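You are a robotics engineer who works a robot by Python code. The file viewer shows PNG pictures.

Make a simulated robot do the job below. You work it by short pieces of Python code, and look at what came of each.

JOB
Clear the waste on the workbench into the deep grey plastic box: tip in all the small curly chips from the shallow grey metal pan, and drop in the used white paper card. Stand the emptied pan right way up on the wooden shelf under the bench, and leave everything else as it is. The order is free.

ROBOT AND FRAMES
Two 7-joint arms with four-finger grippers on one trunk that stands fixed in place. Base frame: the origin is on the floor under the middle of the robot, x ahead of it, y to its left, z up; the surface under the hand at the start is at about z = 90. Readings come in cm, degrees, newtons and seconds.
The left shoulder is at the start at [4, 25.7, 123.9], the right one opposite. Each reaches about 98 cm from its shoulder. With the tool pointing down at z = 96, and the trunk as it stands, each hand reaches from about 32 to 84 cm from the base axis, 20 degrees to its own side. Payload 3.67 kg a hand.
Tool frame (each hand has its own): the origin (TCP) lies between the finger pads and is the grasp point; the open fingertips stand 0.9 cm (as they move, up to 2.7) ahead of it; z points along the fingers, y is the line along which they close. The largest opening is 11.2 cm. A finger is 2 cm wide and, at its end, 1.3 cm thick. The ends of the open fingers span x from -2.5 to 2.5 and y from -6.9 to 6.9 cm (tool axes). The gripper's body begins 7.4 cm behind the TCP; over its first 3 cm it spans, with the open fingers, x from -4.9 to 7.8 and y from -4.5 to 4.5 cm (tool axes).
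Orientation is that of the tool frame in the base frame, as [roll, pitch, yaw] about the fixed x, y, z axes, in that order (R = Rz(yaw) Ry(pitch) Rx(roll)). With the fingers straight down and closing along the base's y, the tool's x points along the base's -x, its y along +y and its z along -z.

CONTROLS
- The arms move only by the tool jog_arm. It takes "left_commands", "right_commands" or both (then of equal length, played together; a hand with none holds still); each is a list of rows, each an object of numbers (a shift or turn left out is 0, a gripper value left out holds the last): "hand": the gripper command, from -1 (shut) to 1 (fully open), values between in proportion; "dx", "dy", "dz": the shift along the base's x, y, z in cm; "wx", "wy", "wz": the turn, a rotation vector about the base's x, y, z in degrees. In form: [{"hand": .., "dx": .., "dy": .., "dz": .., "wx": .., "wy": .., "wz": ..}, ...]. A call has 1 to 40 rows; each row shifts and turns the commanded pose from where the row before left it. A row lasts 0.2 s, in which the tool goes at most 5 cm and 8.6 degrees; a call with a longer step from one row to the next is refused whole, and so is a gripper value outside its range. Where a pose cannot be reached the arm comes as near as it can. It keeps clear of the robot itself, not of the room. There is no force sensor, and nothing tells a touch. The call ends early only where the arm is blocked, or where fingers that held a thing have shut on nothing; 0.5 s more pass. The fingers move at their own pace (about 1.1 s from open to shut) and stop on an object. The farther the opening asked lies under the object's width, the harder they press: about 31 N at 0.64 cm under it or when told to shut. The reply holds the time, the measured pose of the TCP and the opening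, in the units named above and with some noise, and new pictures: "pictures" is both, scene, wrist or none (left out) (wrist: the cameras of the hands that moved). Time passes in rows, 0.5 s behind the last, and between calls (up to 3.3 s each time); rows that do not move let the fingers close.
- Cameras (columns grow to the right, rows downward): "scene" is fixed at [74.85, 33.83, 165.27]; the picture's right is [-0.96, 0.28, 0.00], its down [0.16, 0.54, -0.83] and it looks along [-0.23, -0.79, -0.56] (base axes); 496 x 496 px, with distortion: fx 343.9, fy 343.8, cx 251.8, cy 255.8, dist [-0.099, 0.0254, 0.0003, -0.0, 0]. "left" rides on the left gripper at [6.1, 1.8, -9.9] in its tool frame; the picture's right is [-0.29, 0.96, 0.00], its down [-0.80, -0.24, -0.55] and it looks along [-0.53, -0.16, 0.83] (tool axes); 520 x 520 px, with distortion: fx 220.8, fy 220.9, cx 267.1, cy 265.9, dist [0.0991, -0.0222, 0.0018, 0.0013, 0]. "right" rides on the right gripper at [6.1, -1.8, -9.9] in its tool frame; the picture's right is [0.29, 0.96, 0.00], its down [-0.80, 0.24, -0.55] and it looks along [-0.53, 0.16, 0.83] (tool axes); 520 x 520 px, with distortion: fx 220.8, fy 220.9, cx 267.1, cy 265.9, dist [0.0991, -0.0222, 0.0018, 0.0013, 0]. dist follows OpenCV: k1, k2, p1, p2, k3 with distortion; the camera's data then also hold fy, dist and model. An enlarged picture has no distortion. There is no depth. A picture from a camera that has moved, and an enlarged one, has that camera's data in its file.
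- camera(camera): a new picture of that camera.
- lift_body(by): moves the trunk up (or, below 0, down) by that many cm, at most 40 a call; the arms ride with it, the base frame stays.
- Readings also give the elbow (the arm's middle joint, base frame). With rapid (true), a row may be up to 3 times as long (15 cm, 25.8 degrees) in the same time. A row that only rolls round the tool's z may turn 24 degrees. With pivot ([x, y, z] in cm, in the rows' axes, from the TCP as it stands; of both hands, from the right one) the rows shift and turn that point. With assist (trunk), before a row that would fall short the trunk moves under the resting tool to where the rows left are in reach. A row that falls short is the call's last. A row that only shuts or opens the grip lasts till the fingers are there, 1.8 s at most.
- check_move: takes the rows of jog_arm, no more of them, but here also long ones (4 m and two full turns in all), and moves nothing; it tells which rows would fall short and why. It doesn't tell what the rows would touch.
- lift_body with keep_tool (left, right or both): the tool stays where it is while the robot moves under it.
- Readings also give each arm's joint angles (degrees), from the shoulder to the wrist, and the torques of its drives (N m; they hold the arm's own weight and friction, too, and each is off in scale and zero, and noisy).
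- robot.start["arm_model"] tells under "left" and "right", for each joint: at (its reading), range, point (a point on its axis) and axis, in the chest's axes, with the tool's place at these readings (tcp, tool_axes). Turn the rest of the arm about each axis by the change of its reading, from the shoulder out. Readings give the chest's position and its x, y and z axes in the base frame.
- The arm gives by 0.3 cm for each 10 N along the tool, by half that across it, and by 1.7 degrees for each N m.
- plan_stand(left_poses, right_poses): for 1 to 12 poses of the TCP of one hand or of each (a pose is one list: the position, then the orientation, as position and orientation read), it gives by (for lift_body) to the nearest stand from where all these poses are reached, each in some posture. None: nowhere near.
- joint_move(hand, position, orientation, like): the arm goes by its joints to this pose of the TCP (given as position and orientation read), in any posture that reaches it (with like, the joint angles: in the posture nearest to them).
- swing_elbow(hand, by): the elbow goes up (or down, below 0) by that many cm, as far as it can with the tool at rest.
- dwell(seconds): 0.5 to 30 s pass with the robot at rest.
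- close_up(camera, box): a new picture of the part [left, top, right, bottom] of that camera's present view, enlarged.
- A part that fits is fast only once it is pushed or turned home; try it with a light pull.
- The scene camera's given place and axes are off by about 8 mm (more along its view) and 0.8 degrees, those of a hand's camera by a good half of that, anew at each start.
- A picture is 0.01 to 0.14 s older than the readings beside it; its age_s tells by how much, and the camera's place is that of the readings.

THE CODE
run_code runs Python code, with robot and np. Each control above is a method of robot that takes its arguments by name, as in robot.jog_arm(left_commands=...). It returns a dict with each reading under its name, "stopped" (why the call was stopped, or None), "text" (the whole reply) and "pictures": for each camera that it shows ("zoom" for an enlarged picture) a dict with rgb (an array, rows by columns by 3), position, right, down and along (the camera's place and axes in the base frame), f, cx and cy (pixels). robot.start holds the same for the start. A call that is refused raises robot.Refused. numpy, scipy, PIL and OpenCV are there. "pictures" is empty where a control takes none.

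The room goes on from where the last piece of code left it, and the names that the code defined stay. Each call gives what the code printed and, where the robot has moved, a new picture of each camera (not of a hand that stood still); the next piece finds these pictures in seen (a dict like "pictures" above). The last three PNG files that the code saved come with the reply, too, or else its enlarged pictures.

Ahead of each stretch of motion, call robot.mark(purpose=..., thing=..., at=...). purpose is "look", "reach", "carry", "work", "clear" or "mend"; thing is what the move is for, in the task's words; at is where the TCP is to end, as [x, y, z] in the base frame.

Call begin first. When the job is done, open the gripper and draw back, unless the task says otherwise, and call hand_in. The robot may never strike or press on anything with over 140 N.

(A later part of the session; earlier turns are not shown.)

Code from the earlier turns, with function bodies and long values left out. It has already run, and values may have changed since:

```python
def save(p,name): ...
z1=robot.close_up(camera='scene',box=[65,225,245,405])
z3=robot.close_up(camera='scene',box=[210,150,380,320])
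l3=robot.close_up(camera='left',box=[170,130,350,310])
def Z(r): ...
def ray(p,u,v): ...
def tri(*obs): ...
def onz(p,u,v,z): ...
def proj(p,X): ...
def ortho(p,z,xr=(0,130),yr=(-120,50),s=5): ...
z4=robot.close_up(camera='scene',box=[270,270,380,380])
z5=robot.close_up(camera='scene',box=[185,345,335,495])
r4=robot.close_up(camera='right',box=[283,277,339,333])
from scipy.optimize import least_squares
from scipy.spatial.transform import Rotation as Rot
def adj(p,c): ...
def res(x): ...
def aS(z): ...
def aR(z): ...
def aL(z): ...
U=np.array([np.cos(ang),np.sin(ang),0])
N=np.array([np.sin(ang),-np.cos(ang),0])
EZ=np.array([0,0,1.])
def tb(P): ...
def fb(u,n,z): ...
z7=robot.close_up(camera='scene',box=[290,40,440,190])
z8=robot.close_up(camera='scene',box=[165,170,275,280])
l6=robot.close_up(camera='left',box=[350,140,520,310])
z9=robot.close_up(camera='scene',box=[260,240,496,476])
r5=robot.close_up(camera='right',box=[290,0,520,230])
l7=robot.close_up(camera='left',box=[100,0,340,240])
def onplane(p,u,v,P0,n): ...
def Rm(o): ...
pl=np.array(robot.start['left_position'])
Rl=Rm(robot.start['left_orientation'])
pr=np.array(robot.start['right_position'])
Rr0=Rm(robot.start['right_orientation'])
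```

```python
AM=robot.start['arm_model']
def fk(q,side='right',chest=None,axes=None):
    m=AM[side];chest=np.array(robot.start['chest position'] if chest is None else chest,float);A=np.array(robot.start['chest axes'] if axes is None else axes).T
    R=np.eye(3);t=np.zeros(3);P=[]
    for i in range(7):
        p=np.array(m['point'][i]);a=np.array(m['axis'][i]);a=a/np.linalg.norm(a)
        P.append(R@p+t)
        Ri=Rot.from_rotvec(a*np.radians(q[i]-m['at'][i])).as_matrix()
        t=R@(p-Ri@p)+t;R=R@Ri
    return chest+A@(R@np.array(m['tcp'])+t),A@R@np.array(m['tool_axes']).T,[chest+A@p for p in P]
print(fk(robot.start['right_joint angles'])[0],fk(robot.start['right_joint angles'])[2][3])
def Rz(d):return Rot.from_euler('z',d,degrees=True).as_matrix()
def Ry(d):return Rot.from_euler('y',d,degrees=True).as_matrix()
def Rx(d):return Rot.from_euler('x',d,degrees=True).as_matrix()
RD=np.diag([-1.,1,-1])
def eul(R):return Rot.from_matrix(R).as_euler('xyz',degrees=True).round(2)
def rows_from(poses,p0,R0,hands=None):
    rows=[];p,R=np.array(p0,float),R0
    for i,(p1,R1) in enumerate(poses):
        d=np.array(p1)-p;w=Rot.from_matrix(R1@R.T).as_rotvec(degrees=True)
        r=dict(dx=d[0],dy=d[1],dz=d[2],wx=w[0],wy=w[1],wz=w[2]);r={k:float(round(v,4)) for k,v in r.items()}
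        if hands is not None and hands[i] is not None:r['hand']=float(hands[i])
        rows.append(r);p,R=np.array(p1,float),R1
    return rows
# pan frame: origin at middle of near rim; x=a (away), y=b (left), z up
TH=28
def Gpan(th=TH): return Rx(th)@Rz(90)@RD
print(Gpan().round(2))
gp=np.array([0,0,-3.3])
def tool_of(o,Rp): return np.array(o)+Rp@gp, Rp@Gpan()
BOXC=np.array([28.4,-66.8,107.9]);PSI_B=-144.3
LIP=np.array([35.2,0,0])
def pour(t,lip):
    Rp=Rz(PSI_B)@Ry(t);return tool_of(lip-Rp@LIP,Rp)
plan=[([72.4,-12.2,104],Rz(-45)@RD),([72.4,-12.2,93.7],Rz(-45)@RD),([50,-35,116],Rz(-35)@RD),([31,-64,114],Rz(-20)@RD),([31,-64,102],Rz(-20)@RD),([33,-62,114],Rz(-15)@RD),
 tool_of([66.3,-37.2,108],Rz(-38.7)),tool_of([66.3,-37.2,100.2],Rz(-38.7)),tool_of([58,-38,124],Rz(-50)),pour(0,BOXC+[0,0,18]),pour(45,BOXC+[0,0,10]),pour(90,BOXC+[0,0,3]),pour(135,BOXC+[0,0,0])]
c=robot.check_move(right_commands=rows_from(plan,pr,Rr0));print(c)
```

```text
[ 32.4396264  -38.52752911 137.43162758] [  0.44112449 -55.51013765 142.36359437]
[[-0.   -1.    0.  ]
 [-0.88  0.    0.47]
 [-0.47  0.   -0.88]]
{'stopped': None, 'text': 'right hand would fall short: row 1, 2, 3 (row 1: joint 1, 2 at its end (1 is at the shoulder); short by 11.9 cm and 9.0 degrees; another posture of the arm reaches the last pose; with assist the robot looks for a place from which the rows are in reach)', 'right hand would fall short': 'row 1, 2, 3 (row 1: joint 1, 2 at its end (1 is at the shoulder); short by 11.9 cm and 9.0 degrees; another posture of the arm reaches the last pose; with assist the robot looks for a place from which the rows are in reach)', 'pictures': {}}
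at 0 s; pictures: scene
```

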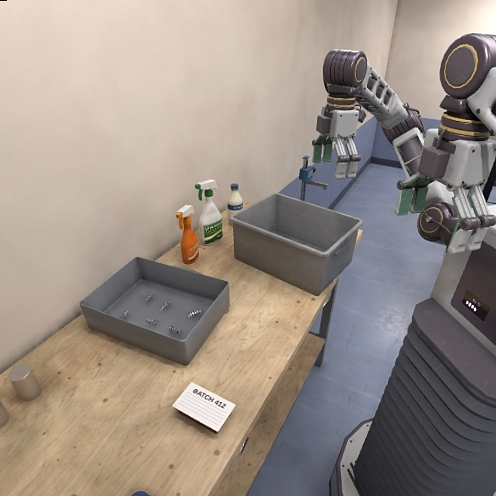

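```python
RNG=np.array(AM['right']['range']);CH0=np.array(robot.start['chest position'])
_m=AM['right'];_P=np.array(_m['point']);_A=np.array(_m['axis']);_A/=np.linalg.norm(_A,axis=1)[:,None];_K=[np.array([[0,-a[2],a[1]],[a[2],0,-a[0]],[-a[1],a[0],0]]) for a in _A]
_CA=np.array(robot.start['chest axes']).T
def fkj(q,chest):
    R=_CA.copy();t=np.array(chest,float);P=[];A=[]
    for i in range(7):
        P.append(R@_P[i]+t);A.append(R@_A[i]);th=np.radians(q[i]-_m['at'][i])
        Ri=np.eye(3)+np.sin(th)*_K[i]+(1-np.cos(th))*_K[i]@_K[i]
        t=R@(_P[i]-Ri@_P[i])+t;R=R@Ri
    p=R@np.array(_m['tcp'])+t;P=np.array(P);A=np.array(A)
    return p,R@np.array(_m['tool_axes']).T,P,np.vstack([np.cross(A,p-P).T,30*A.T])
def ik(p,R,q0,chest=CH0,it=60,mar=2):
    q=np.array(q0,float)
    for _ in range(it):
        p1,R1,P,J=fkj(q,chest);e=np.r_[np.array(p)-p1,30*Rot.from_matrix(R@R1.T).as_rotvec()]
        if np.linalg.norm(e)<0.03:break
        e=e*min(1,12/np.linalg.norm(e));Jw=J.copy()
        for _2 in range(3):
            dq=np.degrees(Jw.T@np.linalg.solve(Jw@Jw.T+1.0*np.eye(6),e))
            bad=((q+dq<RNG[:,0]+mar-1e-6)&(q<RNG[:,0]+mar+.01))|((q+dq>RNG[:,1]-mar+1e-6)&(q>RNG[:,1]-mar-.01))
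            if not bad.any():break
            Jw[:,bad]=0
        q=np.clip(q+dq,RNG[:,0]+mar,RNG[:,1]-mar)
    return q,np.linalg.norm(e),P
np.set_printoptions(suppress=True,linewidth=170,precision=2)
rs=np.random.RandomState(0)
def sols(p,R,chest=CH0,n=40):
    out=[]
    for _ in range(n):
        q,e,P=ik(p,R,rs.uniform(RNG[:,0],RNG[:,1]),chest)
        if e<0.1 and all(np.abs(q-o[0]).max()>15 for o in out):out.append((q,P[3]))
    return sorted(out,key=lambda o:(o[0][5]>0,o[0][2]))
for q,e in sols([71,-13,106],Rz(-45)@RD):print(q.round(0),e.round(0))
def dense(plan,step=3,ang=6):
    out=[(np.array(plan[0][0],float),plan[0][1],0)]
    for k in range(1,len(plan)):
        p0,R0=plan[k-1];p1,R1=plan[k];p0=np.array(p0,float);p1=np.array(p1,float);w=Rot.from_matrix(R1@R0.T).as_rotvec()
        n=int(max(1,np.ceil(np.linalg.norm(p1-p0)/step),np.ceil(np.degrees(np.linalg.norm(w))/ang)))
        out+=[(p0+(p1-p0)*i/n,Rot.from_rotvec(w*i/n).as_matrix()@R0,k if i==n else -1) for i in range(1,n+1)]
    return out
q=np.array([80,10,70,45,30,-100,30.])
for p,R,k in dense(plan):
    q,e,P=ik(p,R,q)
    if k>=0 or e>0.1:print(k,p.round(0),q.round(0),round(e,1),'elb',P[3].round(0),'wr',P[5].round(0))
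```

```text
[ 95.  21. -93.  60.  95. -92.  84.] [ 38. -35. 127.]
[  82.   19.  -69.   60.   74. -102.   83.] [ 38. -34. 121.]
[  73.   14.  -49.   60.   55. -111.   78.] [ 38. -32. 116.]
[ 116.   12. -135.   60.  -46.   74. -104.] [ 36. -31. 137.]
[  99.   21. -101.   60.  -79.   88.  -97.] [ 38. -35. 129.]
[ 89.  21. -81.  60. -95.  97. -96.] [ 38. -35. 124.]
[  76.   16.  -56.   60. -118.  108. -100.] [ 38. -33. 117.]
0 [ 72. -12. 104.] [  70.    8.  -40.   54.   43. -111.   73.] 0.0 elb [ 38. -28. 114.] wr [ 72. -12. 126.]
1 [ 72. -12.  94.] [  62.    8.  -42.   53.   41. -102.   72.] 0.0 elb [ 36. -28. 110.] wr [ 72. -12. 116.]
2 [ 50. -35. 116.] [  79.   67.  -57.  109.   93. -113.   76.] 0.0 elb [ 20. -57. 122.] wr [ 50. -35. 138.]
3 [ 31. -64. 114.] [  74.  116.  -63.  110.  101. -100.   17.] 0.0 elb [ -8. -58. 129.] wr [ 31. -64. 136.]
4 [ 31. -64. 102.] [ 71. 117. -77. 113.  96. -83.  16.] 0.0 elb [ -8. -58. 129.] wr [ 31. -64. 124.]
5 [ 33. -62. 114.] [  74.  113.  -62.  111.  101. -100.   16.] 0.0 elb [ -6. -59. 128.] wr [ 33. -62. 136.]
6 [ 66. -37. 105.] [ 72.  64. -66.  87.  96. -73. -32.] 0.0 elb [ 21. -56. 120.] wr [ 60. -45. 124.]
7 [ 66. -37.  97.] [ 66.  64. -68.  85.  95. -66. -35.] 0.0 elb [ 21. -56. 118.] wr [ 60. -45. 116.]
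8 [ 58. -38. 121.] [ 83.  74. -59. 102.  99. -86. -11.] 0.0 elb [ 16. -59. 124.] wr [ 50. -45. 140.]
9 [ 57. -46. 123.] [  89.   67.  -64.  103.   65. -112.   79.] 0.0 elb [ 20. -57. 125.] wr [ 51. -38. 142.]
10 [ 51. -51. 140.] [ 94.  90. -48. 109.  87. -86.  85.] 0.0 elb [  6. -61. 126.] wr [ 33. -51. 154.]
11 [ 31. -65. 146.] [116. 129. -65. 111. 127. -55.  66.] 0.0 elb [-14. -55. 116.] wr [  9. -68. 146.]
12 [ 10. -80. 135.] [168. 145. -76.  95. 129. -71.  63.] 0.5 elb [ -2. -48.  98.] wr [ -7. -80. 122.]
at 0 s; pictures: none, as the robot has not moved
```

```python
TH=25
def Gpan(): return Rx(-TH)@Rz(-90)@RD
print(Gpan().round(2))
gp=np.array([0,-0.5,-3.5])
PSI_B=35.7
aB=Rz(PSI_B)[:,0]
plan=[([72.4,-12.2,104],Rz(-45)@RD),([72.4,-12.2,93.7],Rz(-45)@RD),([50,-35,116],Rz(-60)@RD),([31,-64,114],Rz(-85)@RD),([31,-64,102],Rz(-85)@RD),([33,-62,114],Rz(-85)@RD),
 tool_of([66.3,-37.2,108],Rz(-38.7)),tool_of([66.3,-37.2,100.2],Rz(-38.7)),tool_of([62,-38,114],Rz(-30)),tool_of([45,-50,135],Rz(10)@Ry(20)),pour(55,BOXC+aB*16+[0,0,10]),pour(90,BOXC+[0,0,3]),pour(115,BOXC+[0,0,0]),pour(140,BOXC+[0,0,-2]),pour(90,BOXC+aB*15+[0,0,5]),
 tool_of(fb(10,48,128),Rz(35)@Ry(30)),tool_of(fb(25,28,105),Rz(40)),tool_of(fb(25,28,68),Rz(40)),tool_of(fb(15,42,48),Rz(45))]
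for q in ([82,19,-69,60,74,-102,83.],[82,19,-69,60,-106,102,-97.]):
  print()
  for p,R,k in dense(plan):
    q,e,P=ik(p,R,q)
    if k>=0 or e>0.1:print(k,p.round(0),q.round(0),round(e,1),'elb',P[3].round(0),tb(P[3]).round(0),'wr',P[5].round(0))
```

```text
elb [ 21. -53. 138.] [-23.  52. 138.] wr [ 61. -53. 135.]
-1 [ 40. -59. 140.] [ 132.   53. -145.   73. -162.  113. -170.] 12.0 elb [ 23. -53. 137.] [-21.  53. 137.] wr [ 62. -52. 132.]
-1 [ 42. -58. 138.] [ 128.   50. -145.   70. -162.  113. -170.] 12.0 elb [ 24. -51. 136.] [-19.  54. 136.] wr [ 64. -51. 129.]
-1 [ 43. -57. 136.] [ 123.   47. -145.   66. -162.  113. -170.] 12.0 elb [ 27. -50. 135.] [-17.  54. 135.] wr [ 66. -50. 126.]
-1 [ 45. -55. 135.] [ 116.   42. -145.   59. -162.  113. -170.] 12.0 elb [ 30. -48. 133.] [-13.  55. 133.] wr [ 68. -50. 122.]
-1 [ 47. -54. 133.] [  82.   23. -145.    4. -162.  113. -170.] 12.0 elb [ 36. -38. 117.] [ -1.  52. 117.] wr [ 73. -53. 112.]
13 [ 49. -53. 131.] [  79.   22. -145.    4. -162.  113. -170.] 12.0 elb [ 36. -37. 115.] [ -1.  52. 115.] wr [ 73. -52. 109.]
-1 [ 48. -54. 133.] [  83.   22. -145.    4. -162.  113. -170.] 12.0 elb [ 37. -37. 117.] [ -0.  52. 117.] wr [ 74. -52. 113.]
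-1 [ 46. -54. 135.] [  86.   22. -145.    4. -159.  113. -170.] 12.0 elb [ 37. -37. 119.] [ -0.  52. 119.] wr [ 74. -52. 117.]
-1 [ 45. -55. 137.] [  90.   22. -145.    4. -155.  113. -170.] 12.0 elb [ 37. -37. 121.] [  0.  53. 121.] wr [ 74. -52. 121.]
-1 [ 44. -56. 139.] [  93.   22. -145.    4. -152.  113. -170.] 12.0 elb [ 37. -37. 123.] [  0.  53. 123.] wr [ 74. -52. 126.]
-1 [ 43. -57. 141.] [  97.   22. -145.    4. -149.  113. -170.] 12.0 elb [ 37. -37. 125.] [  0.  53. 125.] wr [ 74. -53. 130.]
-1 [ 42. -58. 142.] [ 101.   22. -145.    4. -146.  113. -170.] 12.0 elb [ 37. -37. 128.] [ -0.  53. 128.] wr [ 73. -53. 135.]
-1 [ 40. -59. 144.] [ 105.   22. -145.    4. -143.  113. -170.] 12.0 elb [ 37. -37. 130.] [ -0.  52. 130.] wr [ 72. -53. 140.]
-1 [ 39. -60. 146.] [ 109.   22. -145.    4. -139.  113. -170.] 12.0 elb [ 36. -37. 132.] [ -0.  52. 132.] wr [ 71. -52. 145.]
14 [ 38. -60. 148.] [ 113.   22. -145.    4. -136.  113. -170.] 12.0 elb [ 36. -37. 135.] [ -1.  51. 135.] wr [ 70. -52. 149.]
-1 [ 38. -58. 146.] [ 114.   21. -145.    4. -132.  113. -170.] 12.0 elb [ 36. -37. 135.] [ -1.  51. 135.] wr [ 70. -51. 150.]
-1 [ 38. -56. 145.] [ 114.   19. -145.    4. -128.  113. -170.] 12.0 elb [ 36. -36. 135.] [  0.  50. 135.] wr [ 70. -49. 151.]
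-1 [ 38. -54. 143.] [ 114.   18. -145.    4. -123.  113. -170.] 12.0 elb [ 36. -35. 136.] [  1.  50. 136.] wr [ 71. -47. 152.]
-1 [ 39. -51. 141.] [ 115.   16. -145.    4. -119.  113. -170.] 12.0 elb [ 36. -34. 136.] [  2.  49. 136.] wr [ 71. -45. 152.]
-1 [ 39. -49. 140.] [ 115.   14. -145.    4. -114.  113. -170.] 12.0 elb [ 36. -33. 136.] [  3.  49. 136.] wr [ 71. -43. 152.]
-1 [ 39. -47. 138.] [ 115.   13. -145.    4. -110.  113. -170.] 12.0 elb [ 37. -32. 136.] [  3.  48. 136.] wr [ 72. -41. 153.]
-1 [ 39. -44. 137.] [ 115.   11. -145.    4. -106.  113. -170.] 12.0 elb [ 37. -31. 136.] [  4.  48. 136.] wr [ 72. -39. 153.]
-1 [ 39. -42. 135.] [ 115.   10. -145.    4. -101.  113. -170.] 12.0 elb [ 37. -30. 136.] [  5.  47. 136.] wr [ 73. -37. 153.]
-1 [ 39. -40. 133.] [ 114.    8. -145.    4.  -97.  113. -170.] 12.0 elb [ 37. -29. 136.] [  6.  47. 136.] wr [ 73. -35. 153.]
-1 [ 39. -37. 132.] [ 114.    7. -145.    4.  -93.  113. -170.] 12.0 elb [ 37. -28. 136.] [  7.  46. 136.] wr [ 73. -33. 152.]
-1 [ 39. -35. 130.] [ 114.    5. -145.    4.  -89.  113. -170.] 12.0 elb [ 37. -27. 136.] [  7.  45. 136.] wr [ 74. -31. 152.]
-1 [ 40. -33. 128.] [ 113.    4. -145.    4.  -85.  113. -170.] 12.0 elb [ 37. -26. 135.] [  8.  45. 135.] wr [ 74. -29. 151.]
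-1 [ 40. -31. 127.] [ 113.    2. -145.    4.  -81.  113. -170.] 12.0 elb [ 37. -25. 135.] [  9.  44. 135.] wr [ 74. -27. 151.]
15 [ 40. -28. 125.] [ 112.    1. -145.    4.  -76.  113. -170.] 12.0 elb [ 38. -24. 135.] [  9.  44. 135.] wr [ 75. -25. 150.]
-1 [ 40. -26. 123.] [ 110.   -1. -145.    4.  -73.  113. -170.] 12.0 elb [ 38. -23. 134.] [ 10.  43. 134.] wr [ 75. -23. 148.]
-1 [ 40. -24. 121.] [ 109.   -3. -145.    4.  -70.  113. -170.] 12.0 elb [ 38. -22. 133.] [ 11.  42. 133.] wr [ 76. -20. 146.]
-1 [ 39. -22. 119.] [ 107.   -5. -145.    4.  -68.  113. -170.] 12.0 elb [ 38. -21. 132.] [ 12.  42. 132.] wr [ 76. -18. 144.]
-1 [ 39. -20. 117.] [ 106.   -6. -145.    4.  -65.  113. -170.] 12.0 elb [ 38. -20. 131.] [ 13.  41. 131.] wr [ 76. -16. 142.]
-1 [ 39. -18. 115.] [ 104.   -8. -145.    4.  -62.  113. -170.] 12.0 elb [ 38. -19. 130.] [ 14.  40. 130.] wr [ 77. -13. 139.]
-1 [ 39. -15. 113.] [ 102.  -10. -145.    4.  -59.  113. -170.] 12.0 elb [ 38. -18. 129.] [ 14.  39. 129.] wr [ 77. -11. 137.]
-1 [ 39. -13. 111.] [ 101.  -12. -145.    4.  -57.  113. -170.] 12.0 elb [ 38. -17. 128.] [ 15.  39. 128.] wr [ 76.  -9. 135.]
-1 [ 38. -11. 109.] [  99.  -13. -145.    4.  -54.  113. -170.] 12.0 elb [ 38. -16. 127.] [ 16.  38. 127.] wr [ 76.  -7. 133.]
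-1 [ 38.  -9. 107.] [  97.  -15. -145.    4.  -52.  113. -170.] 12.0 elb [ 38. -15. 126.] [ 16.  37. 126.] wr [ 76.  -5. 131.]
-1 [ 38.  -7. 105.] [  96.  -16. -145.    4.  -50.  113. -170.] 12.0 elb [ 37. -14. 125.] [ 17.  36. 125.] wr [ 76.  -3. 129.]
-1 [ 38.  -5. 103.] [  94.  -18. -145.    4.  -47.  113. -170.] 12.0 elb [ 37. -13. 124.] [ 17.  35. 124.] wr [ 75.  -1. 127.]
16 [ 38.  -3. 102.] [  93.  -19. -145.    4.  -45.  113. -170.] 12.0 elb [ 37. -12. 123.] [ 17.  35. 123.] wr [ 75.   1. 125.]
-1 [38. -3. 99.] [  90.  -19. -145.    4.  -45.  113. -170.] 12.0 elb [ 37. -13. 121.] [ 17.  35. 121.] wr [ 75.  -0. 121.]
-1 [38. -3. 96.] [  87.  -18. -145.    4.  -44.  113. -170.] 12.0 elb [ 37. -13. 119.] [ 17.  35. 119.] wr [ 75.  -1. 118.]
-1 [38. -3. 93.] [  84.  -17. -145.    4.  -43.  113. -170.] 12.0 elb [ 37. -14. 118.] [ 16.  35. 118.] wr [ 75.  -2. 114.]
-1 [38. -3. 90.] [  81.  -16. -145.    4.  -43.  113. -170.] 12.0 elb [ 36. -14. 116.] [ 16.  36. 116.] wr [ 75.  -3. 111.]
-1 [38. -3. 87.] [  79.  -16. -145.    4.  -42.  113. -170.] 12.0 elb [ 36. -14. 115.] [ 15.  36. 115.] wr [ 74.  -4. 108.]
-1 [38. -3. 84.] [  77.  -15. -145.    4.  -41.  113. -170.] 12.0 elb [ 36. -15. 113.] [ 15.  36. 113.] wr [ 74.  -5. 105.]
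-1 [38. -3. 82.] [  74.  -14. -145.    4.  -41.  113. -170.] 12.0 elb [ 36. -15. 112.] [ 14.  36. 112.] wr [ 73.  -6. 102.]
-1 [38. -3. 79.] [  72.  -13. -145.    4.  -40.  113. -170.] 12.0 elb [ 35. -16. 111.] [ 14.  36. 111.] wr [73. -7. 99.]
-1 [38. -3. 76.] [  70.  -13. -145.    4.  -40.  113. -170.] 12.0 elb [ 35. -16. 110.] [ 13.  36. 110.] wr [72. -8. 97.]
-1 [38. -3. 73.] [  68.  -12. -145.    4.  -39.  113. -170.] 12.0 elb [ 35. -17. 109.] [ 13.  36. 109.] wr [71. -8. 95.]
-1 [38. -3. 70.] [  67.  -11. -145.    4.  -38.  113. -170.] 12.0 elb [ 34. -17. 108.] [ 12.  36. 108.] wr [70. -9. 93.]
-1 [38. -3. 67.] [  65.  -11. -145.    4.  -38.  113. -170.] 12.0 elb [ 34. -17. 107.] [ 12.  36. 107.] wr [ 70. -10.  91.]
17 [38. -3. 64.] [  63.  -10. -145.    4.  -37.  113. -170.] 12.0 elb [ 33. -18. 106.] [ 11.  36. 106.] wr [ 69. -11.  89.]
-1 [38. -4. 62.] [  62.   -8. -145.    4.  -36.  113. -170.] 12.0 elb [ 33. -19. 105.] [ 10.  37. 105.] wr [ 69. -13.  87.]
-1 [38. -6. 60.] [  61.   -6. -145.    4.  -35.  113. -170.] 12.0 elb [ 33. -20. 105.] [  9.  38. 105.] wr [ 68. -16.  86.]
-1 [39. -8. 58.] [  60.   -4. -145.    4.  -34.  113. -170.] 12.0 elb [ 33. -21. 104.] [  8.  38. 104.] wr [ 68. -18.  85.]
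-1 [ 39. -10.  56.] [  59.   -3. -145.    4.  -34.  113. -170.] 12.0 elb [ 33. -22. 104.] [  7.  39. 104.] wr [ 67. -21.  83.]
-1 [ 39. -12.  53.] [  58.   -1. -145.    4.  -33.  113. -170.] 12.0 elb [ 32. -23. 103.] [  7.  39. 103.] wr [ 67. -23.  82.]
-1 [ 40. -14.  51.] [  58.    1. -145.    4.  -32.  113. -170.] 12.0 elb [ 32. -24. 103.] [  6.  40. 103.] wr [ 66. -25.  82.]
-1 [ 40. -16.  49.] [  57.    2. -145.    4.  -31.  113. -170.] 12.0 elb [ 32. -25. 102.] [  5.  40. 102.] wr [ 66. -27.  81.]
-1 [ 40. -18.  47.] [  56.    4. -145.    4.  -31.  113. -170.] 12.0 elb [ 32. -26. 102.] [  4.  41. 102.] wr [ 65. -29.  80.]
18 [ 41. -19.  44.] [  55.    5. -145.    4.  -30.  113. -170.] 12.0 elb [ 31. -27. 102.] [  3.  41. 102.] wr [ 64. -31.  79.]
at 0 s; pictures: none, as the robot has not moved
```

```python
p_,R_,P_,_=fkj(np.zeros(7),CH0);print(p_,R_,P_,sep='\n')
Sh=P_[1]-CH0;LU=np.linalg.norm(P_[3]-P_[1]);LF=np.linalg.norm(P_[5]-P_[3]);LT=np.linalg.norm(p_-P_[5]);print(LU,LF,LT)
print((fkj(np.zeros(7),CH0)[3][3:]/30).T.round(2))
q=[82,19,-69,60,74,-102,83.]
for p,R,k in dense(plan):
    q,e,P=ik(p,R,q)
    if k>=0:print(k,p.round(0),q.round(0),round(e,1),'elb',P[3].round(0),tb(P[3]).round(0),'wr',P[5].round(0))
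```

```text
[  3.97 -25.67  26.6 ]
[[-1. -0.  0.]
 [-0.  1. -0.]
 [-0. -0. -1.]]
[[  3.97 -18.11 123.87]
 [  3.97 -25.65 123.87]
 [  3.98 -25.65 113.32]
 [  7.2  -25.65  88.72]
 [  3.97 -25.66  75.92]
 [  3.97 -25.67  48.76]
 [  3.96 -25.66  43.26]]
35.301141385945364 40.09065816361827 22.15046444652422
[[ 0. -1.  0.]
 [-1. -0.  0.]
 [-0. -0. -1.]
 [ 0. -1.  0.]
 [ 0. -0. -1.]
 [-0. -1.  0.]
 [ 0. -0. -1.]]
0 [ 72. -12. 104.] [  82.   16.  -70.   54.   73. -100.   80.] 0.0 elb [ 38. -33. 120.] [  4.  50. 120.] wr [ 72. -12. 126.]
1 [ 72. -12.  94.] [ 75.  16. -72.  53.  70. -92.  79.] 0.0 elb [ 38. -32. 116.] [  4.  49. 116.] wr [ 72. -12. 116.]
2 [ 50. -35. 116.] [  78.   67.  -57.  109.   93. -113.  101.] 0.0 elb [ 20. -57. 122.] [-26.  55. 122.] wr [ 50. -35. 138.]
3 [ 31. -64. 114.] [ 74. 116. -62. 110. 101. -99.  82.] 0.0 elb [ -8. -58. 129.] [-47.  36. 129.] wr [ 31. -64. 136.]
4 [ 31. -64. 102.] [ 71. 117. -77. 113.  96. -83.  81.] 0.0 elb [ -8. -58. 129.] [-47.  35. 129.] wr [ 31. -64. 124.]
5 [ 33. -62. 114.] [  74.  113.  -61.  111.  101. -100.   85.] 0.0 elb [ -6. -59. 128.] [-46.  37. 128.] wr [ 33. -62. 136.]
6 [ 66. -38. 104.] [  90.   36.  -89.   61.   78. -113.  151.] 0.0 elb [ 34. -44. 124.] [ -7.  55. 124.] wr [ 72. -30. 125.]
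7 [ 66. -38.  97.] [  85.   36.  -91.   60.   77. -106.  152.] 0.0 elb [ 34. -44. 121.] [ -7.  55. 121.] wr [ 72. -30. 117.]
8 [ 62. -38. 110.] [ 102.   45. -100.   77.   86. -113.  148.] 0.0 elb [ 31. -48. 129.] [-12.  56. 129.] wr [ 66. -30. 131.]
9 [ 44. -51. 132.] [ 161.   56. -145.   96.  101. -113.   93.] 6.0 elb [ 13. -54. 143.] [-28.  47. 143.] wr [ 50. -40. 150.]
10 [ 23. -71. 145.] [ 168.   62. -145.   59.   42. -113.   -6.] 12.0 elb [ 10. -56. 141.] [-32.  47. 141.] wr [ 42. -68. 163.]
11 [ 26. -69. 146.] [ 168.  109. -127.  121.  -37. -113.  -56.] 7.0 elb [  4. -60. 114.] [-39.  45. 114.] wr [ 32. -53. 142.]
12 [ 38. -60. 141.] [ 168.  104. -145.  125.  -47. -113.  -63.] 9.4 elb [  5. -60. 116.] [-39.  46. 116.] wr [ 38. -45. 134.]
13 [ 49. -53. 131.] [ 136.   88. -145.  119.  -55. -113.  -58.] 11.4 elb [  8. -61. 124.] [-37.  49. 124.] wr [ 44. -44. 118.]
14 [ 38. -60. 148.] [ 168.   92. -145.  113.  -28. -113.  -39.] 12.0 elb [  7. -61. 124.] [-38.  48. 124.] wr [ 42. -49. 139.]
15 [ 40. -28. 125.] [ 162.   32. -142.  118.  124. -105.   97.] 0.0 elb [ 16. -43. 153.] [-19.  41. 153.] wr [ 43. -15. 142.]
16 [ 38.  -3. 102.] [ 143.   -1. -128.  124.  114.  -60.  148.] 0.0 elb [ 27. -22. 151.] [  3.  35. 151.] wr [ 32.   5. 122.]
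17 [38. -3. 64.] [  83.   -9. -145.   92.   67.  -61.  168.] 0.0 elb [ 38. -18. 117.] [ 14.  40. 117.] wr [32.  5. 85.]
18 [ 41. -19.  44.] [  54.    8. -145.   62.   40.  -46.  154.] 0.0 elb [ 31. -29. 101.] [  1.  42. 101.] wr [ 34. -13.  65.]
at 0 s; pictures: none, as the robot has not moved
```

```python
def rx(a):
    c,s=np.cos(a),np.sin(a);o=np.ones_like(a);z=0*o;return np.stack([np.stack([o,z,z],-1),np.stack([z,c,-s],-1),np.stack([z,s,c],-1)],-2)
def ry(a):
    c,s=np.cos(a),np.sin(a);o=np.ones_like(a);z=0*o;return np.stack([np.stack([c,z,s],-1),np.stack([z,o,z],-1),np.stack([-s,z,c],-1)],-2)
SW=np.arange(-60,181,5)   # 0 = elbow down, 90 = out to the right, 180 = up
SH0=np.array([3.97,-25.65,123.87])
EU=np.array([3.23,0,-35.15]);EF=np.array([-3.23,0,-39.96])
_q4=np.linspace(10,160,600);_d=np.linalg.norm(EU+ry(-np.radians(_q4))@EF,axis=1)
def aik(p,R,dz=0,flip=False,sw=SW):
    S=SH0+[0,0,dz];W=np.array(p)-22.15*R[:,2];d=np.linalg.norm(W-S)
    q4=np.interp(-d,-_d,_q4);R4=Ry(-q4);w0=EU+R4@EF;w0/=np.linalg.norm(w0)
    e0=EU-(EU@w0)*w0;e0/=np.linalg.norm(e0);F0=np.stack([w0,e0,np.cross(w0,e0)],1)
    w=(W-S)/d;out=np.cross(w,EZ);out/=np.linalg.norm(out);dn=np.cross(w,out)
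    a=np.radians(sw)[:,None];e=np.cos(a)*dn+np.sin(a)*out;ww=np.tile(w,(len(sw),1))
    R3=np.stack([ww,e,np.cross(ww,e)],2)@F0.T
    q123=-Rot.from_matrix(R3).as_euler('YXZ',degrees=True)
    alt=np.stack([q123[:,0]+180,180-q123[:,1],q123[:,2]+180],1);alt=(alt+180)%360-180
    m=lambda q:np.minimum(q-RNG[:3,0],RNG[:3,1]-q).min(1)
    q123=np.where((m(alt)>m(q123))[:,None],alt,q123)
    Rw=np.transpose(R3@R4,(0,2,1))@R@RD
    q567=-Rot.from_matrix(Rw).as_euler('ZYZ',degrees=True)
    if flip:q567=(q567*[1,-1,1]+[180,0,180]+180)%360-180
    Q=np.c_[q123,np.full(len(sw),q4),q567];mar=np.minimum(Q-RNG[:,0],RNG[:,1]-Q).min(1)
    if d>74.8:mar=mar*0-50
    return Q,mar,S+R3@EU,W
import warnings;warnings.filterwarnings('ignore')
Q,mar,E_,W_=aik([72.4,-12.2,104],Rz(-45)@RD);print(Q[26],fk(Q[26])[0],E_[26])
def strip(p,R,dz=0,flip=False):
    Q,mar,E,W=aik(p,R,dz,flip);return ''.join('#' if m>10 else '+' if m>1 else '.' for m in mar)
print(' '*10+''.join('|' if s%90==0 else ' ' for s in SW))
for TH in (25,):
  for dz in (0,14):
    for PSI_B in (35,55,75):
        aB=Rz(PSI_B)[:,0];print('TH',TH,'dz',dz,'psi',PSI_B)
        for t,off in [(0,[50,14]),(20,[45,12]),(40,[35,10]),(60,[20,8]),(75,[8,6]),(90,[0,3]),(115,[0,0]),(140,[0,-2])]:
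            p,R=pour(t,BOXC+aB*off[0]+[0,0,off[1]]);print('%9d'%t,strip(p,R,dz),strip(p,R,dz,True),(p-22.15*R[:,2]).round(0))
```

```text
[  81.78   16.14  -69.17   54.46   72.58 -100.15   80.31] [ 72.4  -12.22 104.  ] [ 38.38 -32.52 120.06]
                      |                 |                 |
TH 25 dz 0 psi 35
        0 +++......................+++##########++......... +++......................+++##########++......... [ 35. -51. 138.]
       20 +#++...........................++#####++......... +#++...........................++#####++......... [ 38. -49. 148.]
       40 #####+++............................+++.......... #####+++............................+++.......... [ 39. -49. 153.]
       60 ##########++..........................+.......... ##########++..........................+.......... [ 37. -50. 155.]
       75 #############+++................................. #############+++................................. [ 36. -51. 152.]
       90 +################++.............................. +################++.............................. [ 37. -50. 146.]
      115 ...+++###############++.......................... ...+++###############++.......................... [ 48. -42. 133.]
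      140 ......++###############+++....................... .....+++###############+++....................... [ 54. -38. 116.]
TH 25 dz 0 psi 55
        0 ........................++##########+++.......... ........................++##########+++.......... [ 30. -50. 138.]
       20 +++..........................++#####++........... +++..........................++#####++........... [ 31. -47. 148.]
       40 +###+++.........................+++#++........... +###+++.........................+++#++........... [ 32. -46. 153.]
       60 #########++......................+++++........... #########++.......................++++........... [ 31. -48. 155.]
       75 #############++.................+++++............ #############++.................................. [ 30. -50. 152.]
       90 +################++++............+++++........... +################++++............................ [ 31. -48. 146.]
      115 .....++###############+++........................ .....++###############+++........................ [ 38. -37. 133.]
      140 .......++################++...................... .......++################++...................... [ 43. -31. 116.]
TH 25 dz 0 psi 75
        0 .......................+++++++++++++............. .......................+++++++++++++............. [ 24. -50. 138.]
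       20 ..........................++######++............. ..........................++######++............. [ 24. -48. 148.]
       40 #+++........................++####++............. #+++............................+++.............. [ 25. -46. 153.]
       60 ######++...................+++###+++............. ######++...................+++................... [ 24. -48. 155.]
       75 ##########+++++........++++######++.............. ##########+++++........++++###+++................ [ 24. -50. 152.]
       90 ##################################++............. ##############+++.........+++##++................ [ 24. -48. 146.]
      115 ................................................. ................................................. [ 28. -36. 133.]
      140 ................................................. ................................................. [ 30. -28. 116.]
TH 25 dz 14 psi 35
        0 .++++++..............+++#################++....++ .++++++..............+++#################++....++ [ 35. -51. 138.]
       20 +++#+++......................++########++........ +++#+++......................++########++........ [ 38. -49. 148.]
       40 +++####++.........................++###++........ +++####++.........................++###++........ [ 39. -49. 153.]
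       60 ++########+++........................+++......... ++########+++........................+++......... [ 37. -50. 155.]
       75 ++############++.......................+......... ++############++.......................+......... [ 36. -51. 152.]
       90 +++##############++......................+....... +++##############++......................+....... [ 37. -50. 146.]
      115 .....++############+++........................... .....++############+++........................... [ 48. -42. 133.]
      140 ......++#############+++......................... .....+++#############+++......................... [ 54. -38. 116.]
TH 25 dz 14 psi 55
        0 ..++................++++++++++++++++++++++....... ..++................++++++++++++++++++++++....... [ 30. -50. 138.]
       20 .++++.....................+++#########++......... .++++.....................+++#########++......... [ 31. -47. 148.]
       40 +++###++.......................++####++.......... +++###++.......................++####++.......... [ 32. -46. 153.]
       60 ++########+++...................+++##++.......... ++########+++...................+++##++.......... [ 31. -48. 155.]
       75 ++#############+++..............+++#+++.......... ++#############+++...............++#+++.......... [ 30. -50. 152.]
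       90 .+++###############++++............+++++......... .+++###############++++............+++++......... [ 31. -48. 146.]
      115 .......++#############++......................... .......++#############++......................... [ 38. -37. 133.]
      140 ........++#############++........................ ........++#############++........................ [ 43. -31. 116.]
TH 25 dz 14 psi 75
        0 ...................+++++++++++++++++++++......... ....................++++++++++++++++++++......... [ 24. -50. 138.]
       20 ++......................+++++++++++++............ ++......................+++++++++++++............ [ 24. -48. 148.]
       40 ++++++....................+++++++++++............ ++++++.....................++++++++++............ [ 25. -46. 153.]
       60 +++++++++++..............+++++++++++............. +++++++++++..............++......+++............. [ 24. -48. 155.]
       75 ++++++++++++++++++++++++++++++++++++............. ++++++++++++++++.........++++......+............. [ 24. -50. 152.]
       90 ++++++++++++++++++++++++++++++++++++++........... ++++++++++++++++++++..............++++........... [ 24. -48. 146.]
      115 ................................................. ................................................. [ 28. -36. 133.]
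      140 ........++++++++++++++++++....................... .........+++++++++++++++++....................... [ 30. -28. 116.]
at 0 s; pictures: none, as the robot has not moved
```

```python
TH=25
def Gpan(): return Rx(TH)@Rz(90)@RD
print(' '*10+''.join('|' if s%90==0 else ' ' for s in SW))
def show(nm,p,R,dz=0,k=24):
    Q,mar,E,W=aik(p,R,dz);print('%9s'%nm,strip(p,R,dz),W.round(0),Q[k].round(0))
show('card',np.array([72.4,-12.2,93.7]),Rz(-45)@RD)
show('carry',np.array([52,-45,116]),Rz(-20)@RD)
show('box',np.array([33,-66,114]),Rz(0)@RD)
show('box',np.array([33,-66,103]),Rz(0)@RD)
show('pick',*tool_of([66.3,-37.2,100.2],Rz(-38.7)))
show('lift',*tool_of([60,-36,120],Rz(-70)))
for dz in (0,12):
    for PSI_B in (-135,-150,-165):
        aB=Rz(PSI_B)[:,0];print('dz',dz,'psi',PSI_B)
        for t,off in [(0,[-8,14]),(20,[-5,12]),(40,[-3,10]),(60,[-2,8]),(75,[-2,6]),(90,[-2,3]),(115,[-3,0]),(140,[-4,0])]:
            show(t,*pour(t,BOXC+aB*off[0]+[0,0,off[1]]),dz)
```

```text
|                 |                 |
     card .......+++++++++++######################++....... [ 72. -12. 116.] [ 70.  14. -61.  53.  60. -96.  77.]
    carry ...........................++###########++....... [ 52. -45. 138.] [  58.   64.  -30.   99.   80. -122.   45.]
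      box ...........................++##########+++....... [ 33. -66. 136.] [ 142.  110. -111.  105.   80. -121.   -5.]
      box +.......................+++###############+++.... [ 33. -66. 125.] [ -35.   60.   57.  108.   71. -113.   -9.]
     pick .++++.....++++++####################++##++....... [ 60. -45. 117.] [ 43.  53. -33.  85.  76. -82. -35.]
     lift ....................++#################+++....... [ 51. -39. 137.] [ 55.  61. -29. 106.  75. -98.  12.]
dz 0 psi -135
        0 ...........................++#########+++........ [ 52. -29. 138.] [  67.   51.  -40.  106.   54. -121.   76.]
       20 .......................+++#############++........ [ 44. -37. 148.] [  72.   64.  -34.  111.   71. -109.   82.]
       40 ...................++################++.......... [ 35. -46. 153.] [ 72.  82. -25. 112.  90. -91.  83.]
       60 .............+++#################+............... [ 25. -56. 155.] [ 93. 104. -45. 111. 112. -72.  75.]
       75 ..........++#################+................... [ 18. -63. 152.] [ 97. 118. -51. 109. 131. -61.  64.]
       90 .......++################++...................... [ 11. -70. 146.] [103. 129. -62. 107. 150. -56.  49.]
      115 ...+++###############+......+++.................. [  2. -79. 133.] [113. 140. -78.  99. 176. -59.  31.]
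      140 +++##############+.......+++++++++++++++++++..... [ -2. -84. 118.] [ -58.   34.   88.   88. -165.  -66.   23.]
dz 0 psi -150
        0 ...++++..................++++#########++......... [ 61. -37. 138.] [  74.   49.  -47.   85.   47. -116.   75.]
       20 .+++..................+++#############+++........ [ 52. -42. 148.] [  80.   61.  -43.   95.   61. -107.   83.]
       40 ..................+++################+++......... [ 40. -49. 153.] [ 84.  78. -40. 103.  77. -93.  88.]
       60 .............+++##################+++............ [ 28. -56. 155.] [ 94.  99. -46. 109.  94. -73.  87.]
       75 .........+++###################++................ [ 19. -61. 152.] [ 98. 116. -51. 112. 110. -57.  81.]
       90 ......++###################++.................... [ 11. -66. 146.] [104. 132. -61. 115. 131. -45.  66.]
      115 ..++##################++......................... [  0. -72. 133.] [-67.  29. 104. 113. 170. -41.  32.]
      140 +#################+.....++..................+.... [ -6. -75. 118.] [ -59.   20.   90.  106. -163.  -51.   12.]
dz 0 psi -165
        0 ######++++++.........++++++##########+++......... [ 68. -46. 138.] [  84.   45.  -54.   60.   42. -110.   73.]
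       20 ####+++++..........+++++##############+++........ [ 57. -49. 148.] [  87.   59.  -51.   78.   53. -104.   83.]
       40 #++++...........++++##################++......... [ 45. -52. 153.] [ 92.  75. -49.  93.  65. -93.  92.]
       60 ............++++###################+++........... [ 31. -56. 155.] [ 92.  95. -46. 105.  78. -76.  98.]
       75 ........++++####################++............... [ 21. -59. 152.] [ 99. 113. -52. 114.  88. -59.  99.]
       90 .....+++##################++++................... [ 12. -61. 146.] [106. 132. -60. 122. 102. -40.  92.]
      115 .++###################++......................... [ -0. -64. 133.] [-66.  21. 105. 126. 158. -24.  40.]
      140 ##################++....++....................... [ -7. -66. 118.] [ -59.    6.   90.  122. -157.  -38.   -3.]
dz 12 psi -135
        0 .......+................+++############++........ [ 52. -29. 138.] [  49.   52.  -37.  111.   45. -112.   77.]
       20 ....................+++################++........ [ 44. -37. 148.] [  42.   64.  -17.  120.   61. -101.   82.]
       40 .................++###################++......... [ 35. -46. 153.] [  1.  75.  34. 124.  81. -84.  81.]
       60 .............++###################+.............. [ 25. -56. 155.] [125. 115. -85. 123. 105. -66.  71.]
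       75 ..........++##################+.................. [ 18. -63. 152.] [116. 127. -77. 120. 125. -56.  57.]
       90 ........++#############++++...................... [ 11. -70. 146.] [116. 138. -82. 115. 146. -55.  40.]
      115 .....++##############++.......+++++++++++++++++.. [  2. -79. 133.] [-59.  33.  88. 100. 172. -63.  22.]
      140 ..+++############++.......++++++++#####+++....... [ -2. -84. 118.] [ -51.   31.   76.   82. -169.  -75.   17.]
dz 12 psi -150
        0 ....+++++++..........+++++#############++........ [ 61. -37. 138.] [  58.   50.  -42.   89.   42. -108.   78.]
       20 ...++++............++++#################++....... [ 52. -42. 148.] [ 53.  62. -28. 104.  54. -99.  85.]
       40 ++.............++++####################++........ [ 40. -49. 153.] [ 22.  75.  12. 114.  68. -86.  89.]
       60 ............++#####################+++........... [ 28. -56. 155.] [131. 111. -93. 121.  86. -66.  86.]
       75 .........++####################++................ [ 19. -61. 152.] [118. 126. -79. 123. 104. -51.  76.]
       90 ......++###############++++++.................... [ 11. -66. 146.] [117. 142. -81. 123. 129. -41.  54.]
      115 ...+++################++......................... [  0. -72. 133.] [-59.  22.  89. 114. 169. -47.  19.]
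      140 .++##############++......++..........+++++++..... [ -6. -75. 118.] [ -53.   16.   79.  100. -168.  -62.    6.]
dz 12 psi -165
        0 ###########++++++++++++##############++++........ [ 68. -46. 138.] [  69.   46.  -48.   65.   39. -103.   78.]
       20 ++######+++++++++++++###################++....... [ 57. -49. 148.] [ 63.  61. -37.  87.  48. -97.  87.]
       40 +###++++++++++++++#####################+++....... [ 45. -52. 153.] [ 38.  75.  -5. 104.  58. -87.  94.]
       60 +++.....+++++#######################+++.......... [ 31. -56. 155.] [ 139.  107. -102.  118.   69.  -70.   99.]
       75 ......++++######################+++.............. [ 21. -59. 152.] [121. 123. -82. 125.  80. -52.  97.]
       90 ....+++################++++...................... [ 12. -61. 146.] [-62.  37.  99. 130.  98. -34.  82.]
      115 ..++###################+......................... [ -0. -64. 133.] [-60.  12.  89. 128. 166. -29.  17.]
      140 ++################+......++...............++..... [ -7. -66. 118.] [ -54.    2.   78.  116. -163.  -50.   -8.]
at 0 s; pictures: none, as the robot has not moved
```

```python
q0=np.array(robot.start['right_joint angles'])
tgt=np.array([71.5,-12.3,106]);Rc=Rz(-45)@RD
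Q,mar,E,W=aik(tgt,Rc)
for k in (26,30):
    q1=Q[k];print(q1.round(1))
    for s in np.linspace(0,1,9):
        p,R,P,_=fkj(q0+(q1-q0)*s,CH0);print(round(s,2),p.round(0),R[:,2],P[3].round(0),P[5].round(0))
```

```text
[  82.7   17.6  -68.7   57.6   73.6 -102.1   81.9]
0.0 [ 32. -39. 137.] [ 0. -0. -1.] [  0. -56. 142.] [ 32. -39. 160.]
0.12 [ 36. -46. 135.] [ 0.09  0.2  -0.98] [  2. -59. 135.] [ 34. -50. 156.]
0.25 [ 41. -50. 129.] [ 0.13  0.35 -0.93] [  5. -61. 128.] [ 39. -58. 150.]
0.38 [ 48. -51. 122.] [ 0.12  0.46 -0.88] [ 10. -60. 122.] [ 45. -61. 142.]
0.5 [ 54. -47. 116.] [ 0.06  0.51 -0.86] [ 17. -58. 117.] [ 53. -58. 135.]
0.62 [ 61. -40. 110.] [-0.01  0.5  -0.87] [ 24. -54. 115.] [ 61. -51. 129.]
0.75 [ 66. -31. 107.] [-0.08  0.4  -0.91] [ 30. -48. 115.] [ 67. -39. 127.]
0.88 [ 69. -21. 105.] [-0.08  0.23 -0.97] [ 35. -41. 117.] [ 71. -26. 127.]
1.0 [ 72. -12. 106.] [-0.  0. -1.] [ 38. -33. 121.] [ 72. -12. 128.]
[ 93.2  19.6 -89.3  57.6  91.6 -93.2  83.1]
0.0 [ 32. -39. 137.] [ 0. -0. -1.] [  0. -56. 142.] [ 32. -39. 160.]
0.12 [ 36. -45. 134.] [ 0.08  0.24 -0.97] [  1. -59. 135.] [ 35. -51. 156.]
0.25 [ 42. -49. 128.] [ 0.11  0.43 -0.9 ] [  5. -61. 128.] [ 39. -58. 148.]
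0.38 [ 48. -48. 122.] [ 0.08  0.55 -0.83] [ 10. -60. 122.] [ 46. -60. 140.]
0.5 [ 55. -43. 115.] [ 0.01  0.6  -0.8 ] [ 17. -58. 118.] [ 54. -57. 133.]
0.62 [ 61. -35. 110.] [-0.07  0.57 -0.82] [ 24. -54. 117.] [ 62. -48. 128.]
0.75 [ 65. -26. 107.] [-0.13  0.46 -0.88] [ 30. -48. 118.] [ 68. -36. 126.]
0.88 [ 68. -18. 105.] [-0.12  0.26 -0.96] [ 35. -42. 121.] [ 71. -24. 126.]
1.0 [ 71. -12. 106.] [-0.  0. -1.] [ 38. -34. 126.] [ 72. -12. 128.]
at 0 s; pictures: none, as the robot has not moved
```

```python
def rep(r):
    global last
    last=r
    print('stopped',r['stopped'],'t',r['t'])
    for k in ('right_position','right_orientation','right_finger_gap','right_joint angles','right_joint torques','right_elbow','chest position','left_position'):print(' ',k,r.get(k))
robot.mark(purpose='reach',thing='used white paper card',at=[72.4,-12.2,93.7])
cp=np.array([72.0,-12.2,106.5]);cR=Rz(-45)@RD
r=robot.joint_move(hand='right',position=cp.tolist(),orientation=eul(cR).tolist(),like=[88,18,-79,56,82,-98,82])
rep(r);print(r['text'])
```

```text
stopped None t 7.7
  right_position [72.01, -12.2, 106.51]
  right_orientation [-180.0, -0.4, 134.9]
  right_finger_gap 11.21
  right_joint angles [88.5, 19.1, -78.6, 57.8, 82.9, -98.3, 83.2]
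  right_joint torques [38.4, -1.6, 13.3, 3.49, 0.07, 0.03, 0.02]
  right_elbow [38.31, -33.96, 123.78]
  chest position [0.74, -0.1, 123.68]
  left_position [35.18, -1.21, 140.51]
t: 7.7
left_position: [35.18, -1.21, 140.51]
left_orientation: [179.8, -0.1, -180.0]
left_finger_gap: 11.2
left_joint angles: [124.6, 18.9, -69.8, 93.4, -51.7, 115.2, -90.6]
left_joint torques: [15.48, 3.12, 13.08, -5.4, 0.04, 0.04, 0.03]
left_elbow: [31.56, 34.08, 144.11]
right_position: [72.01, -12.2, 106.51]
right_orientation: [-180.0, -0.4, 134.9]
right_finger_gap: 11.21
right_joint angles: [88.5, 19.1, -78.6, 57.8, 82.9, -98.3, 83.2]
right_joint torques: [38.4, -1.6, 13.3, 3.49, 0.07, 0.03, 0.02]
right_elbow: [38.31, -33.96, 123.78]
trunk travel left (down, up): [-36.0, 15.4]
chest position: [0.74, -0.1, 123.68]
chest axes: [[1.0, 0.0, -0.0051], [0.0, 1.0, 0.0004], [0.0051, -0.0004, 1.0]]
at 8 s; pictures: scene, right
```

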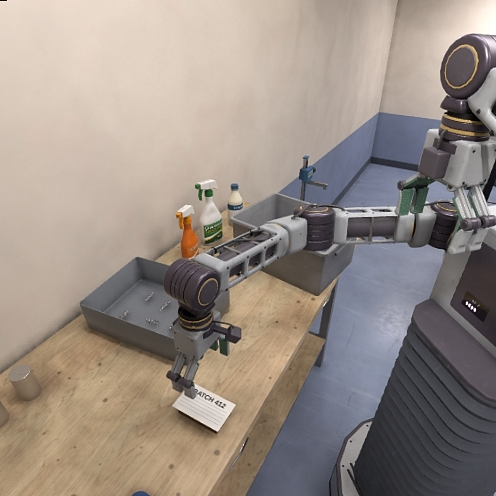

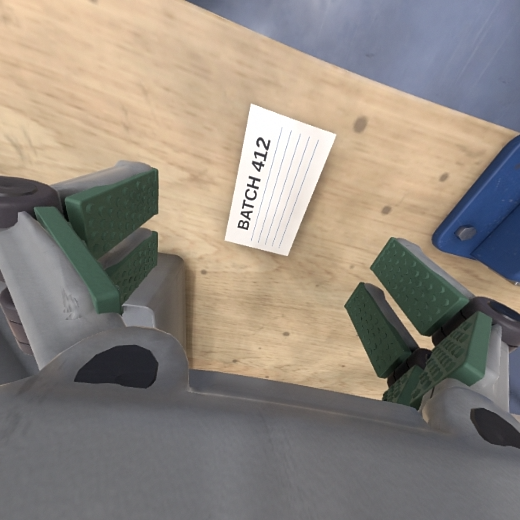

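```python
w1=robot.close_up(camera='right',box=[195,90,365,260])
w2=robot.close_up(camera='right',box=[50,150,210,310])
w3=robot.close_up(camera='right',box=[330,225,490,385])
pose_w=(np.array(last['right_position']),Rm(last['right_orientation']))
p=seen['right']
for q in [(225,240),(251,104),(336,134),(288,256)]:print(onz(p,*q,93.4),tb(onz(p,*q,93.4)))
```

```text
[ 74.25 -18.95  93.4 ] [39.1 65.9 93.4]
[65.05 -9.96 93.4 ] [38.95 53.04 93.4 ]
[70.4  -4.47 93.4 ] [46.62 52.94 93.4 ]
[ 79.68 -13.43  93.4 ] [46.85 65.84 93.4 ]
at 8 s; pictures: 027_zoom.png, 028_zoom.png, 029_zoom.png
```

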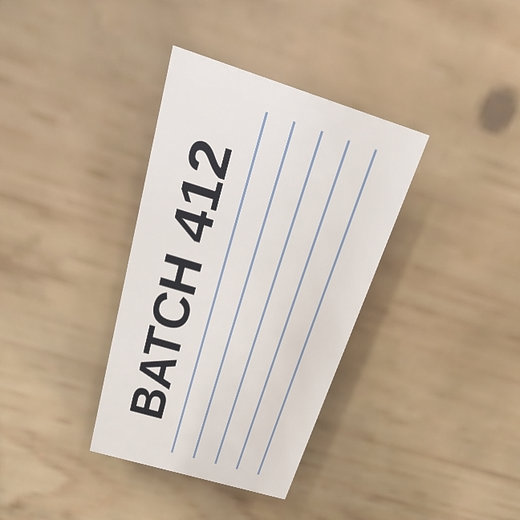

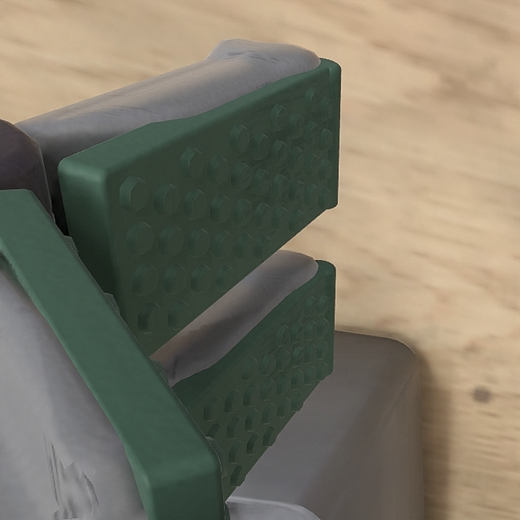

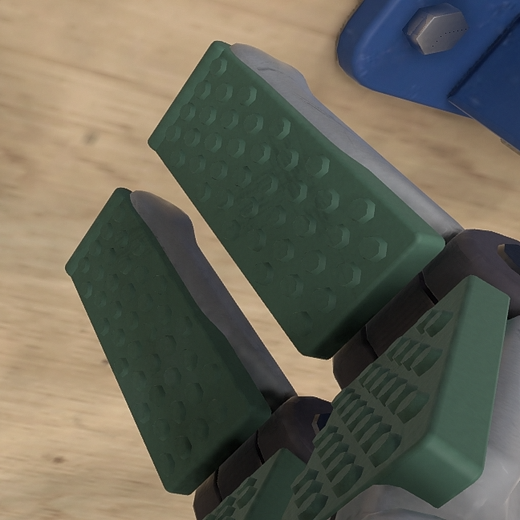

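```python
def camframe(p):return np.stack([p['right'],p['down'],p['along']],1)
def adjc(p,c):
    F=camframe(p);q=dict(p);q['position']=np.array(p['position'])+F@c[:3]
    F2=F@Rot.from_rotvec(np.radians(c[3:6])).as_matrix()
    q['right'],q['down'],q['along']=F2.T;return q
pw,Rw=pose_w
pads=[(w2,341,63,(2.5,-5.6)),(w2,338,207,(0.5,-5.6)),(w2,336,263,(-0.5,-5.6)),(w2,334,372,(-2.5,-5.6)),(w3,214,41,(2.5,5.6)),(w3,148,144,(0.5,5.6)),(w3,117,187,(-0.5,5.6)),(w3,65,268,(-2.5,5.6))]
cardpx=[(90,451),(173,45),(429,136),(286,499)];cardloc=np.array([[-3.81,6.35],[-3.81,-6.35],[3.81,-6.35],[3.81,6.35]])
cardr4=[(45.5,265),(386,132.5),(462,278),(135,399)]
def err(p,u,v,P):
    o,d=ray(p,u,v);return (P-o)/np.linalg.norm(P-o)-d
def res2(x):
    c=x[:6];zt=x[6];cu,cn,cz,ca=x[7:11];r=list(c/[.3,.3,.4,.4,.4,.4])+[(zt-0.9)/0.15]
    for z,u,v,(a,b) in pads:r+=list(err(adjc(Z(z),c),u,v,pw+Rw@[a,b,zt])/0.004)
    for (u,v),(u2,v2),l in zip(cardpx,cardr4,cardloc):
        l=Rz(ca)[:2,:2]@l;P=fb(cu+l[0],cn+l[1],cz)
        r+=list(err(adjc(Z(w1),c),u,v,P)/0.002)+list(err(adjc(Z(r4),c),u2,v2,P)/0.003)
    return np.array(r)
s2=least_squares(res2,[0,0,0,0,0,0,0.9,42.8,59.5,93.4,0]);print(s2.cost,s2.x)
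CW=s2.x[:6]
def aW(z):return adjc(Z(z) if 'pictures' in z else z,CW)
cardc=fb(*s2.x[7:10]);print(cardc)
```

```text
4.454231480715526 [-0.11  0.19  0.82 -0.01 -0.04  0.43  0.83 42.94 59.96 93.2  -0.17]
[ 72.76 -12.03  93.2 ]
at 8 s; pictures: none, as the robot has not moved
```

```python
from scipy.interpolate import BSpline
from scipy.ndimage import gaussian_filter1d
def H(g):return float(np.clip(g/5.6-1,-1,1))
def flow(wps,v=4.0,w=7.0,ramp=3,sm=0.9,start=None):
    """wps: list of (p,R[,gap]); returns poses per row along a corner-rounded path with eased ends"""
    st=(cp,cR) if start is None else start
    W=[(np.array(st[0],float),st[1])]+[(np.array(a[0],float),a[1]) for a in wps]
    seg=[max(np.linalg.norm(b[0]-a[0])/v,np.degrees(Rot.from_matrix(b[1]@a[1].T).magnitude())/w,1e-3) for a,b in zip(W,W[1:])]
    T=np.r_[0,np.cumsum(seg)];ts=np.linspace(0,T[-1],max(20,int(T[-1]*20)))
    P=np.stack([np.interp(ts,T,[a[0][i] for a in W]) for i in range(3)],1)
    from scipy.spatial.transform import Slerp
    Qq=Slerp(T,Rot.from_matrix([a[1] for a in W]))(ts).as_quat()
    for i in range(1,len(Qq)):
        if Qq[i]@Qq[i-1]<0:Qq[i]*=-1
    X=np.c_[P,Qq];sg=sm/(ts[1]-ts[0]);pad=int(4*sg)+1
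    if sm>0 and len(wps)>1:X=gaussian_filter1d(np.pad(X,((pad,pad),(0,0)),mode='reflect',reflect_type='odd'),sg,axis=0)[pad:-pad]
    n=1
    while True:
        sp=np.array([min(1,(i+1)/(ramp+1),(n-i)/(ramp+1)) for i in range(n)])
        if sp.sum()>=T[-1]:break
        n+=1
    s=np.cumsum(sp)/sp.sum()*T[-1]
    Y=np.stack([np.interp(s,ts,X[:,i]) for i in range(7)],1)
    poses=[(y[:3],Rot.from_quat(y[3:]).as_matrix()) for y in Y];poses[-1]=W[-1]
    hands=[]
    for si in s:
        k=min(np.searchsorted(T,si-1e-6)-1,len(wps)-1);hands.append(H(wps[k][2]) if len(wps[k])>2 and wps[k][2] is not None else None)
    return poses,hands
def go(poses,hands=None,pictures=None):
    global cp,cR
    rows=rows_from(poses,cp,cR,hands);kw={} if pictures is None else {'pictures':pictures}
    r=robot.jog_arm(right_commands=rows,**kw);cp,cR=np.array(poses[-1][0],float),poses[-1][1]
    rep(r);print('  rows',len(rows),'pos err',(np.array(r['right_position'])-cp).round(2),'rot err',Rot.from_matrix(Rm(r['right_orientation'])@cR.T).as_rotvec(degrees=True).round(1))
    if r['stopped']:print(r['text'])
    return r
def chk(poses):
    print(len(poses),robot.check_move(right_commands=rows_from(poses,cp,cR))['text'])
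g=fb(42.88,59.7,93.5)
poses,hands=flow([(g,cR,9.6)],v=3.2,ramp=2)
poses+= [poses[-1]];hands+=[H(7.2)]
r=go(poses,hands)
```

```text
stopped None t 10.1
  right_position [72.63, -11.85, 93.55]
  right_orientation [179.9, -0.2, 134.9]
  right_finger_gap 7.54
  right_joint angles [79.5, 17.3, -82.0, 54.5, 79.0, -87.9, 81.7]
  right_joint torques [37.6, -1.49, 12.44, 3.92, -0.09, 0.13, -0.03]
  right_elbow [37.93, -33.09, 117.91]
  chest position [0.58, -0.01, 123.95]
  left_position [35.19, -1.2, 140.51]
  rows 8 pos err [0.09 0.04 0.05] rot err [ 0.2  0.1 -0.1]
at 10 s; pictures: scene, right
```

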